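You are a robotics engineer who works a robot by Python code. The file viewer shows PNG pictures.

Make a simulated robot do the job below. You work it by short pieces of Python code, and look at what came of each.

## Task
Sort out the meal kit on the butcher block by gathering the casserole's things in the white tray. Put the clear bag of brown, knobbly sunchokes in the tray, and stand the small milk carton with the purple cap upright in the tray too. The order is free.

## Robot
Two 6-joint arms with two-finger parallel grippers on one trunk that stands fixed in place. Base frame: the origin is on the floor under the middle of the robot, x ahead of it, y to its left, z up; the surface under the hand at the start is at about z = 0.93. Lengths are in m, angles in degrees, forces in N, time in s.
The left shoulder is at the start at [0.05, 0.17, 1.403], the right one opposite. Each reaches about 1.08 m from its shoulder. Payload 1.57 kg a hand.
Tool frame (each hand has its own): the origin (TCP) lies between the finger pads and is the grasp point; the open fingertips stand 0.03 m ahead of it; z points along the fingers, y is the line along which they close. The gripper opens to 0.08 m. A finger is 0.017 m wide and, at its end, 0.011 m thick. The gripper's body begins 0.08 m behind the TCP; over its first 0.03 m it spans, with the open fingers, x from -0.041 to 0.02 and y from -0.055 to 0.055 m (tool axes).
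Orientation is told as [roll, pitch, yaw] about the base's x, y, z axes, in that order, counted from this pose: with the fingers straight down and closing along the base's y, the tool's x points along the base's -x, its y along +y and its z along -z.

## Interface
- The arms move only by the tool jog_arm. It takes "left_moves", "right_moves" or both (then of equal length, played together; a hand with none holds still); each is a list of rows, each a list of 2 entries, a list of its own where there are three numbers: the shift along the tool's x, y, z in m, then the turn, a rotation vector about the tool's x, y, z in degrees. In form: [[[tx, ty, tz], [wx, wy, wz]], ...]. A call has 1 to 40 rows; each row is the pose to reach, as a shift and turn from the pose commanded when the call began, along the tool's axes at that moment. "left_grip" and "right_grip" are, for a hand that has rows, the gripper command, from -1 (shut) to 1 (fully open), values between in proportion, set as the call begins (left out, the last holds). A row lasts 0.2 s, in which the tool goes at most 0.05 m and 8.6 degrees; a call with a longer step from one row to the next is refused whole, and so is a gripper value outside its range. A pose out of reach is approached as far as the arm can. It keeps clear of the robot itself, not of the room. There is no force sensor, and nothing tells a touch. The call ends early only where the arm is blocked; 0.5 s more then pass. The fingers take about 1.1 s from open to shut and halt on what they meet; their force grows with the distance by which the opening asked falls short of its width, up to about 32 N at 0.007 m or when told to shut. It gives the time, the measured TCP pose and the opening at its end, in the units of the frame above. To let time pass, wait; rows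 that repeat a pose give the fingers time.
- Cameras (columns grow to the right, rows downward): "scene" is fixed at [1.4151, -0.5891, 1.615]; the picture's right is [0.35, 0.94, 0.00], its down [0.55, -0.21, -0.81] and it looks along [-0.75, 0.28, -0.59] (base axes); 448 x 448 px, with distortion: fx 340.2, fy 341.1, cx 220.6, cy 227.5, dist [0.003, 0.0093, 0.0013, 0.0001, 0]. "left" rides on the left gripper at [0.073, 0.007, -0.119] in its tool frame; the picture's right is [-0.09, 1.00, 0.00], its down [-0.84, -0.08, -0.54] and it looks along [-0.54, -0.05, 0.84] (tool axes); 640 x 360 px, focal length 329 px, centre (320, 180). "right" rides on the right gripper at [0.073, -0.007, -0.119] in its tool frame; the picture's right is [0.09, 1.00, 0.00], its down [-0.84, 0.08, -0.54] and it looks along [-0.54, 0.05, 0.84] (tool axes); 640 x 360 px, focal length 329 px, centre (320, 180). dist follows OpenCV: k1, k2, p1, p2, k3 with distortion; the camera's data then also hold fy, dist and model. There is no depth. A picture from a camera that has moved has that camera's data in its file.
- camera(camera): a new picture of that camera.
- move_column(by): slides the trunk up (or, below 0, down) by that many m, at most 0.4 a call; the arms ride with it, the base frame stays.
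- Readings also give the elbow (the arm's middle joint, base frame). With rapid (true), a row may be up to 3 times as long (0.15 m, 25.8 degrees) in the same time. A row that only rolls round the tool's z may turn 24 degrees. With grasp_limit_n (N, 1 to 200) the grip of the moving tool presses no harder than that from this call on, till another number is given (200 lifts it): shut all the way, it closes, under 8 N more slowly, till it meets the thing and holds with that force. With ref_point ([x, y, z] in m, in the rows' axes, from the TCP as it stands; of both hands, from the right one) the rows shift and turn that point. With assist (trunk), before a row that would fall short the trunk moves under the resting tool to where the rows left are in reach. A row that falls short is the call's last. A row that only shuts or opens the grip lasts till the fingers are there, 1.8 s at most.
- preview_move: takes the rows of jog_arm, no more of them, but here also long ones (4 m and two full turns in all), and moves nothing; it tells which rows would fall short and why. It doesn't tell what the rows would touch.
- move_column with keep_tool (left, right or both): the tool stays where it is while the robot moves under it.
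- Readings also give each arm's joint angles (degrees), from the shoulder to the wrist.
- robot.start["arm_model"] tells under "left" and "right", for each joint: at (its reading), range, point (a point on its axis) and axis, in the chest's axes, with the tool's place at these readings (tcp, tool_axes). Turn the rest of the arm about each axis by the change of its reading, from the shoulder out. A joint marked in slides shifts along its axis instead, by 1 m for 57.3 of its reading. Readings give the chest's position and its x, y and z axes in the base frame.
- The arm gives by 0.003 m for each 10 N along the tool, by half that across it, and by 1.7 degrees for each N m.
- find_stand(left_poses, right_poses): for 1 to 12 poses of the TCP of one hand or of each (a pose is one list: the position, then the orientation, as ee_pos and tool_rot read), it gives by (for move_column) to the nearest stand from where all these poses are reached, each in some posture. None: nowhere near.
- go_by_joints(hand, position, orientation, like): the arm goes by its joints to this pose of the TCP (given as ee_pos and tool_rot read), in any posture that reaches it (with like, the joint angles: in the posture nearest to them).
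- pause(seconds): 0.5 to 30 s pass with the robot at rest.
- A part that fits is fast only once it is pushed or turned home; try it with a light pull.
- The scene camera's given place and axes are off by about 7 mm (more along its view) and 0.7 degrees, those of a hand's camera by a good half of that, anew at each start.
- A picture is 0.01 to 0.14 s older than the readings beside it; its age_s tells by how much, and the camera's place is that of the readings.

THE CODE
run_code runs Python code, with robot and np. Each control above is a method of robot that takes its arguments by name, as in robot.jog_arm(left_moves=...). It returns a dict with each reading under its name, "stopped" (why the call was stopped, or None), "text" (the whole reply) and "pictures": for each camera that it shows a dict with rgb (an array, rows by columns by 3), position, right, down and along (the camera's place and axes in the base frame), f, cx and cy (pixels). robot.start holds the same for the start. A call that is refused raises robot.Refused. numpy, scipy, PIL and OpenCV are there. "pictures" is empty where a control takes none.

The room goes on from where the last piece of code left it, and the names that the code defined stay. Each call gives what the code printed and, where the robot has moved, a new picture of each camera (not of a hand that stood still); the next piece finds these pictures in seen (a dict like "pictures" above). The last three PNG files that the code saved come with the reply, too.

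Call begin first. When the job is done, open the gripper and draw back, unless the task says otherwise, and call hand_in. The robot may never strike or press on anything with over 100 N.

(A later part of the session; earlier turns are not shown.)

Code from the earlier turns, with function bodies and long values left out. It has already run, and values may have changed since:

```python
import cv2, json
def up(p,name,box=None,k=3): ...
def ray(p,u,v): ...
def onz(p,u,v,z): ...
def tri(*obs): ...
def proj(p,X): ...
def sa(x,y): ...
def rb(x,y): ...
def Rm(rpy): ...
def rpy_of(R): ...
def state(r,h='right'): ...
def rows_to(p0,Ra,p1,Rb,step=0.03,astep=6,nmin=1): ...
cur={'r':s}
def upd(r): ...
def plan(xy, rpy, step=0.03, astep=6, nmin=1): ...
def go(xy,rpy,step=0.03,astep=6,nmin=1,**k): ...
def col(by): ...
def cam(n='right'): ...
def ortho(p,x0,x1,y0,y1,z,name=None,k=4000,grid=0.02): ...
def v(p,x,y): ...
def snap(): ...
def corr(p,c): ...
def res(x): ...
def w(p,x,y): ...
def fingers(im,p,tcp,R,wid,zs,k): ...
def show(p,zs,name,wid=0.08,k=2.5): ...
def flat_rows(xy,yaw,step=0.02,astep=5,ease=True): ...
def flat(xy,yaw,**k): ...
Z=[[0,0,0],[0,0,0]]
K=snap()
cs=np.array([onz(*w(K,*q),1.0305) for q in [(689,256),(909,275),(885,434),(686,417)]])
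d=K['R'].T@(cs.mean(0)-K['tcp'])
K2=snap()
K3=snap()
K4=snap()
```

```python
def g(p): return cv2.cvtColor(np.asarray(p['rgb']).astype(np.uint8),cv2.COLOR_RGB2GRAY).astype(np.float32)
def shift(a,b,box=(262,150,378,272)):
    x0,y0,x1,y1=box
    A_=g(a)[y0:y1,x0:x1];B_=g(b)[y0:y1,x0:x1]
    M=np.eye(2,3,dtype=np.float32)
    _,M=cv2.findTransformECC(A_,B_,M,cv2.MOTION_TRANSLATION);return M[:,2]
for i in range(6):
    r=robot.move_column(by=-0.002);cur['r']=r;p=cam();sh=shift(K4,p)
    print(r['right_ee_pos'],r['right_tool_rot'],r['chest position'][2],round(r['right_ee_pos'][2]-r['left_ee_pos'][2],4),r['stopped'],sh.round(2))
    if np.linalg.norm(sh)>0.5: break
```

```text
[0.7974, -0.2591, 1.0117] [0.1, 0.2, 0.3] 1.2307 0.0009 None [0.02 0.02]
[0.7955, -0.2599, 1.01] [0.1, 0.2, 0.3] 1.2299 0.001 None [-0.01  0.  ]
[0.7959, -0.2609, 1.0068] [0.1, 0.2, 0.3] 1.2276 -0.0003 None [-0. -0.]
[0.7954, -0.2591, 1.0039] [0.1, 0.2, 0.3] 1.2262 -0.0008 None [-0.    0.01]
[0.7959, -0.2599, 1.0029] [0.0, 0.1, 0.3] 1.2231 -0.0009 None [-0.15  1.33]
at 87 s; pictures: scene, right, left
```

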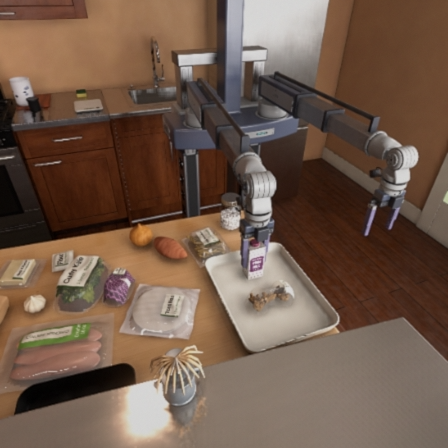

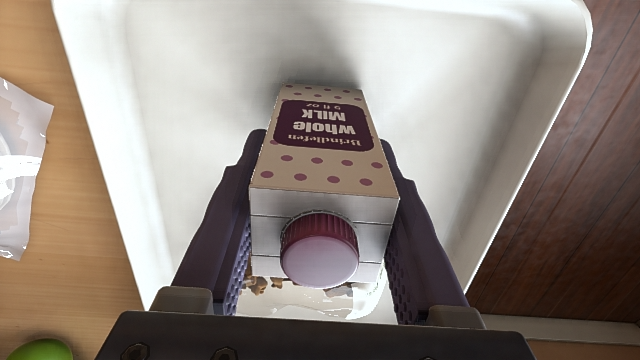

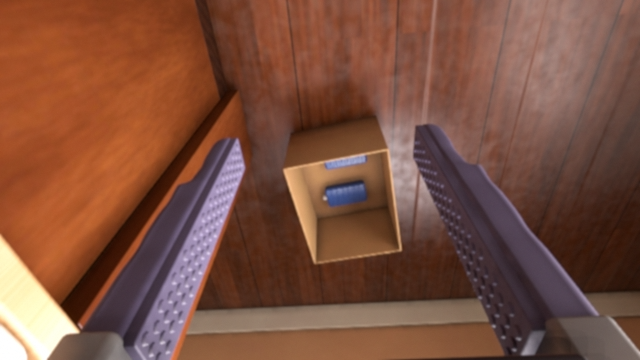

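```python
for gg in (0.4,1.0): upd(robot.jog_arm(right_moves=[Z]*4,right_grip=gg))
up(cam(),'a.png',None,2)
col(0.08);col(0.10)
flat([0.70,-0.27],0)
upd(robot.pause(seconds=3))
E=snap();up(E,'b.png',None,2.5);SE=cam('scene');up(SE,'c.png',(0,170,360,448),4)
```

```text
t 88.7 pos [0.7951, -0.2582, 1.0038] rot [0.0, 0.2, 0.3] w 0.0557 stopped None J [6.8, 0.0, 10.0, 10.0, 0.0, -90.0, -7.2]
t 90.0 pos [0.7951, -0.258, 1.0038] rot [0.0, 0.2, 0.3] w 0.0797 stopped None J [6.8, 0.0, 10.0, 10.0, 0.0, -90.1, -7.2]
t 91.6 pos [0.7956, -0.2594, 1.0817] rot [0.0, 0.1, 0.4] w 0.0797 stopped None J [6.8, 0.0, 10.0, 10.0, 0.0, -90.1, -7.2]
t 93.3 pos [0.7974, -0.2587, 1.1838] rot [0.0, 0.2, 0.2] w 0.0797 stopped None J [6.8, 0.0, 10.0, 10.0, 0.0, -90.1, -7.2]
t 94.8 pos [0.6988, -0.2717, 1.1831] rot [0.0, 0.1, -0.2] w 0.0797 stopped None J [8.9, 0.0, 7.3, 7.3, 0.0, -90.0, -8.7]
t 97.8 pos [0.699, -0.2715, 1.1831] rot [0.0, 0.2, -0.2] w 0.0797 stopped None J [8.9, 0.0, 7.3, 7.3, 0.0, -90.0, -8.7]
at 98 s; pictures: scene, right, left, a.png, b.png, c.png
```

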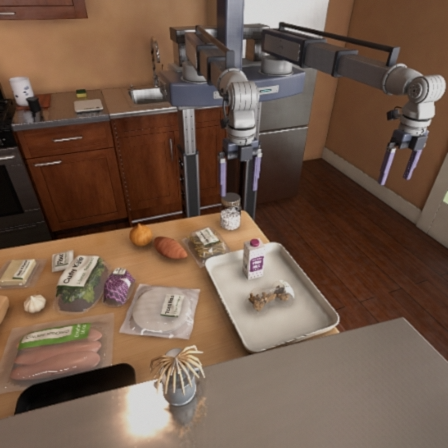

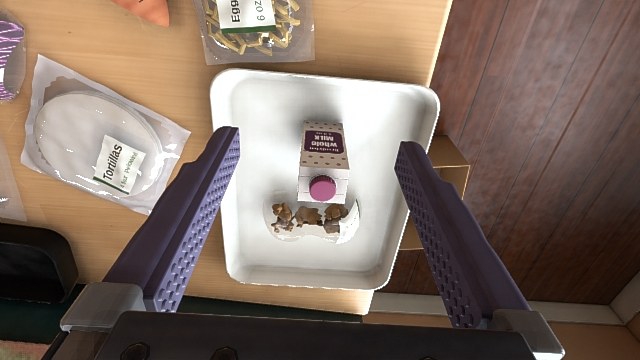

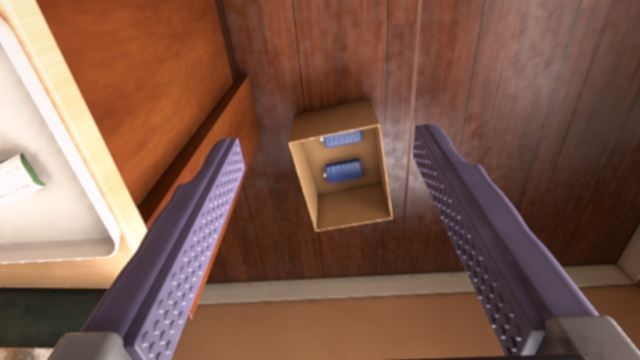

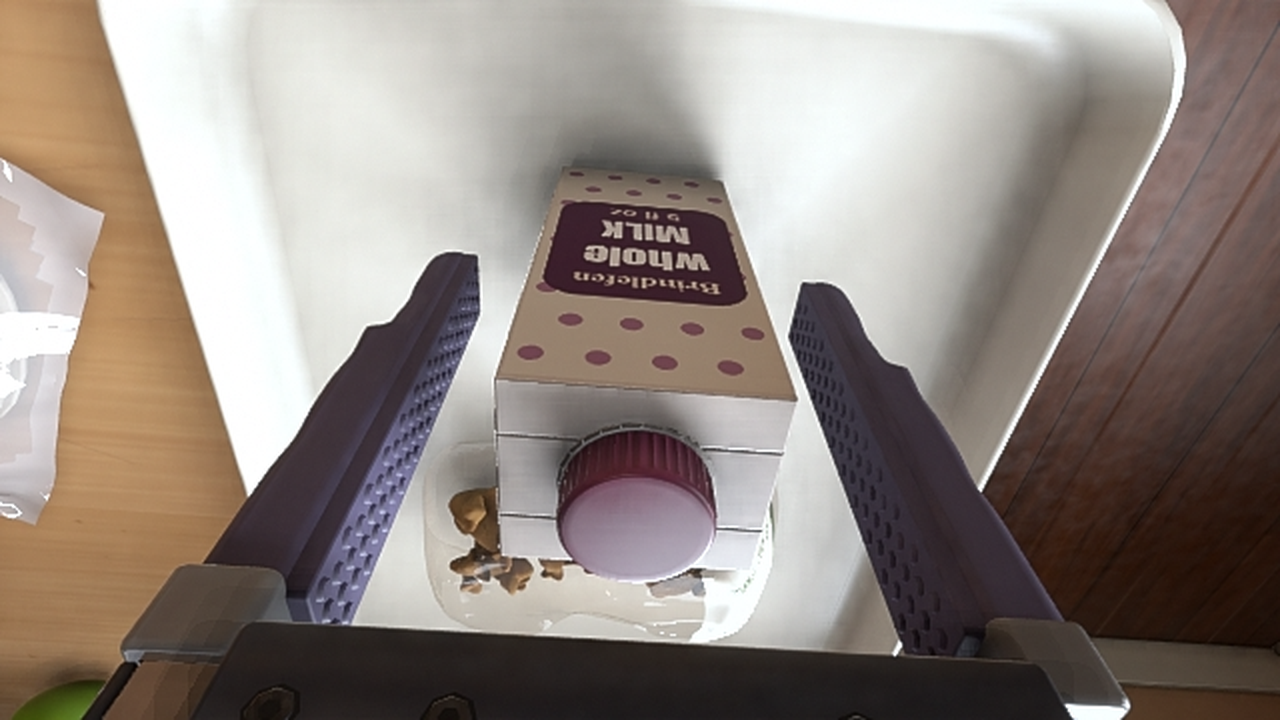

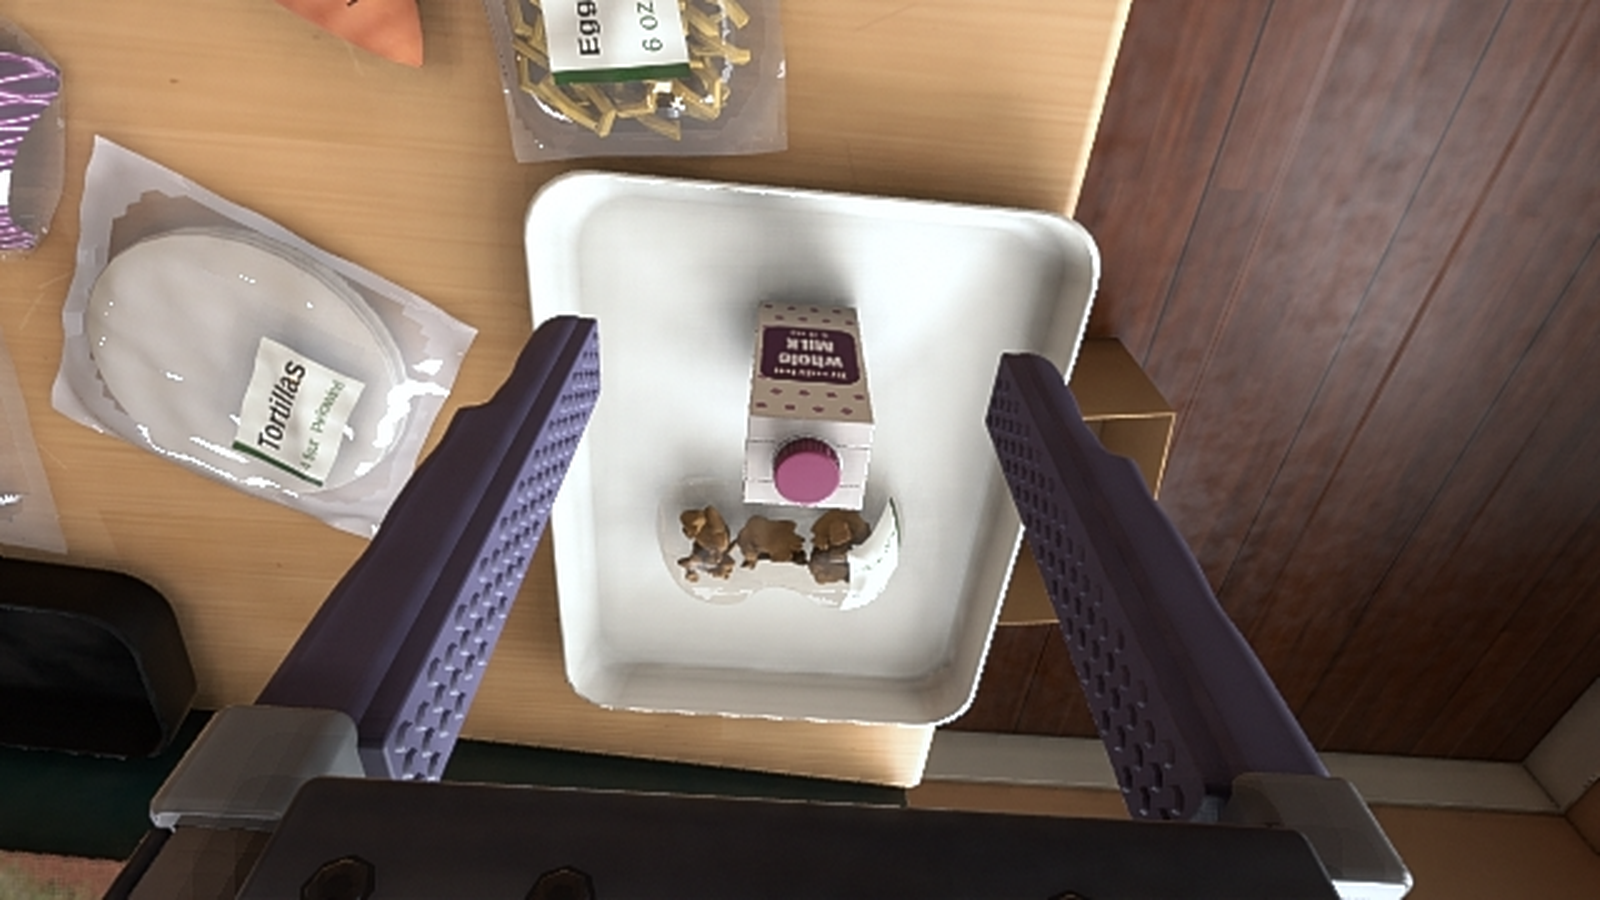

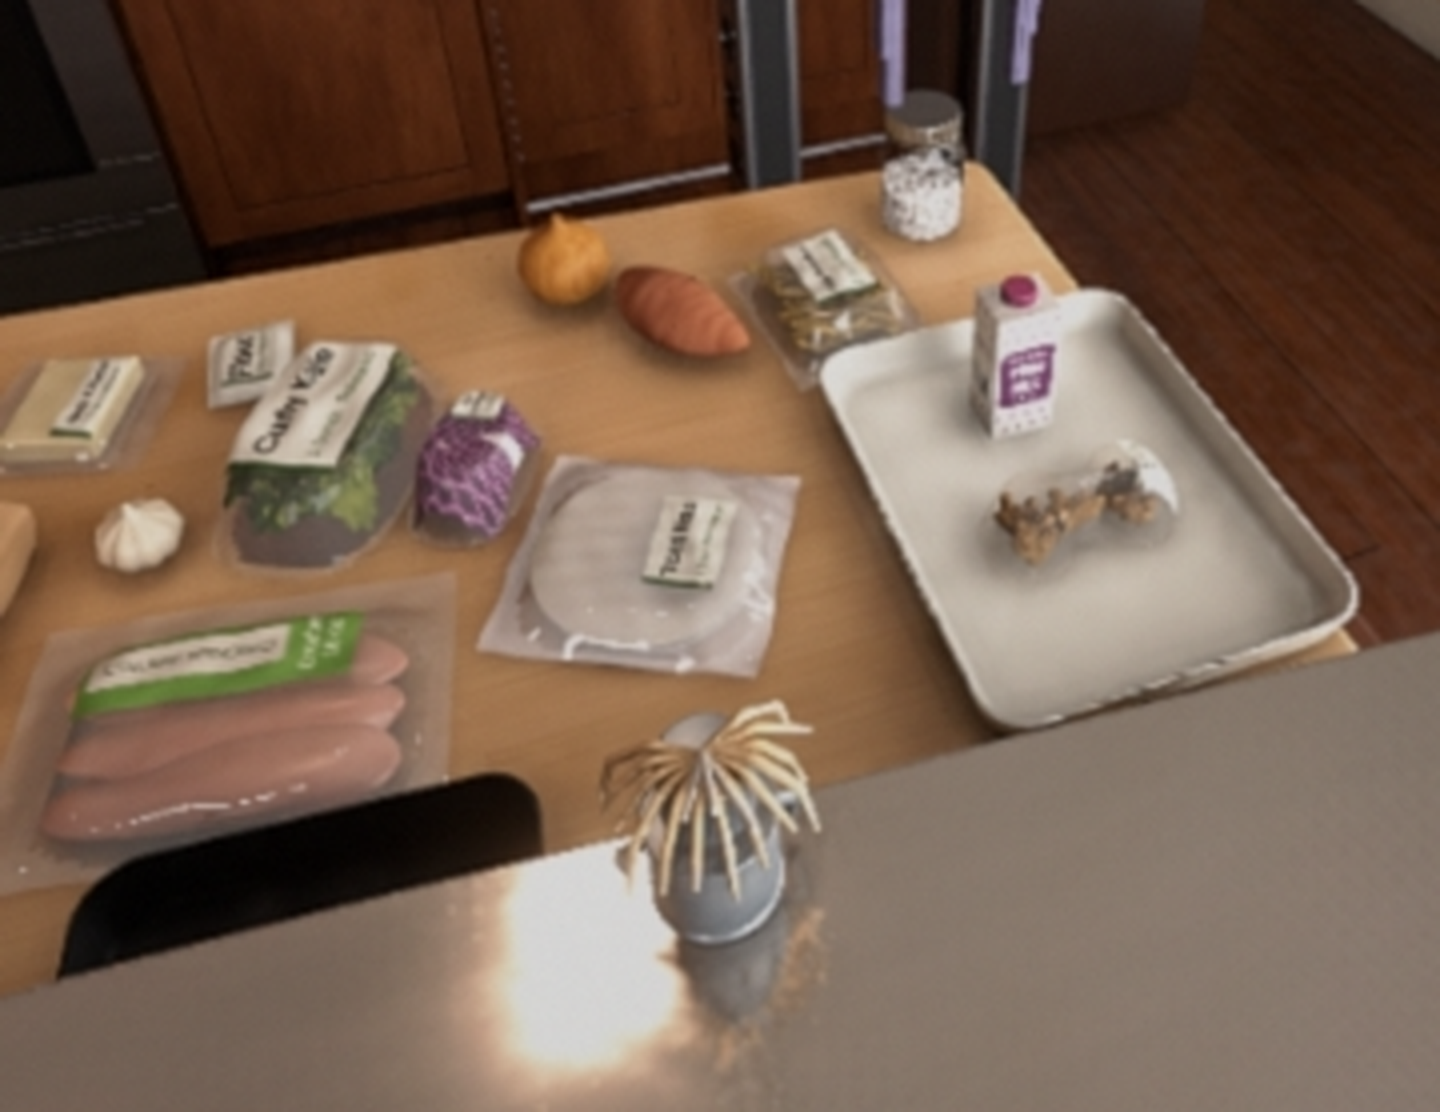

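Request:
hand_in()

```text
Handed in.
```

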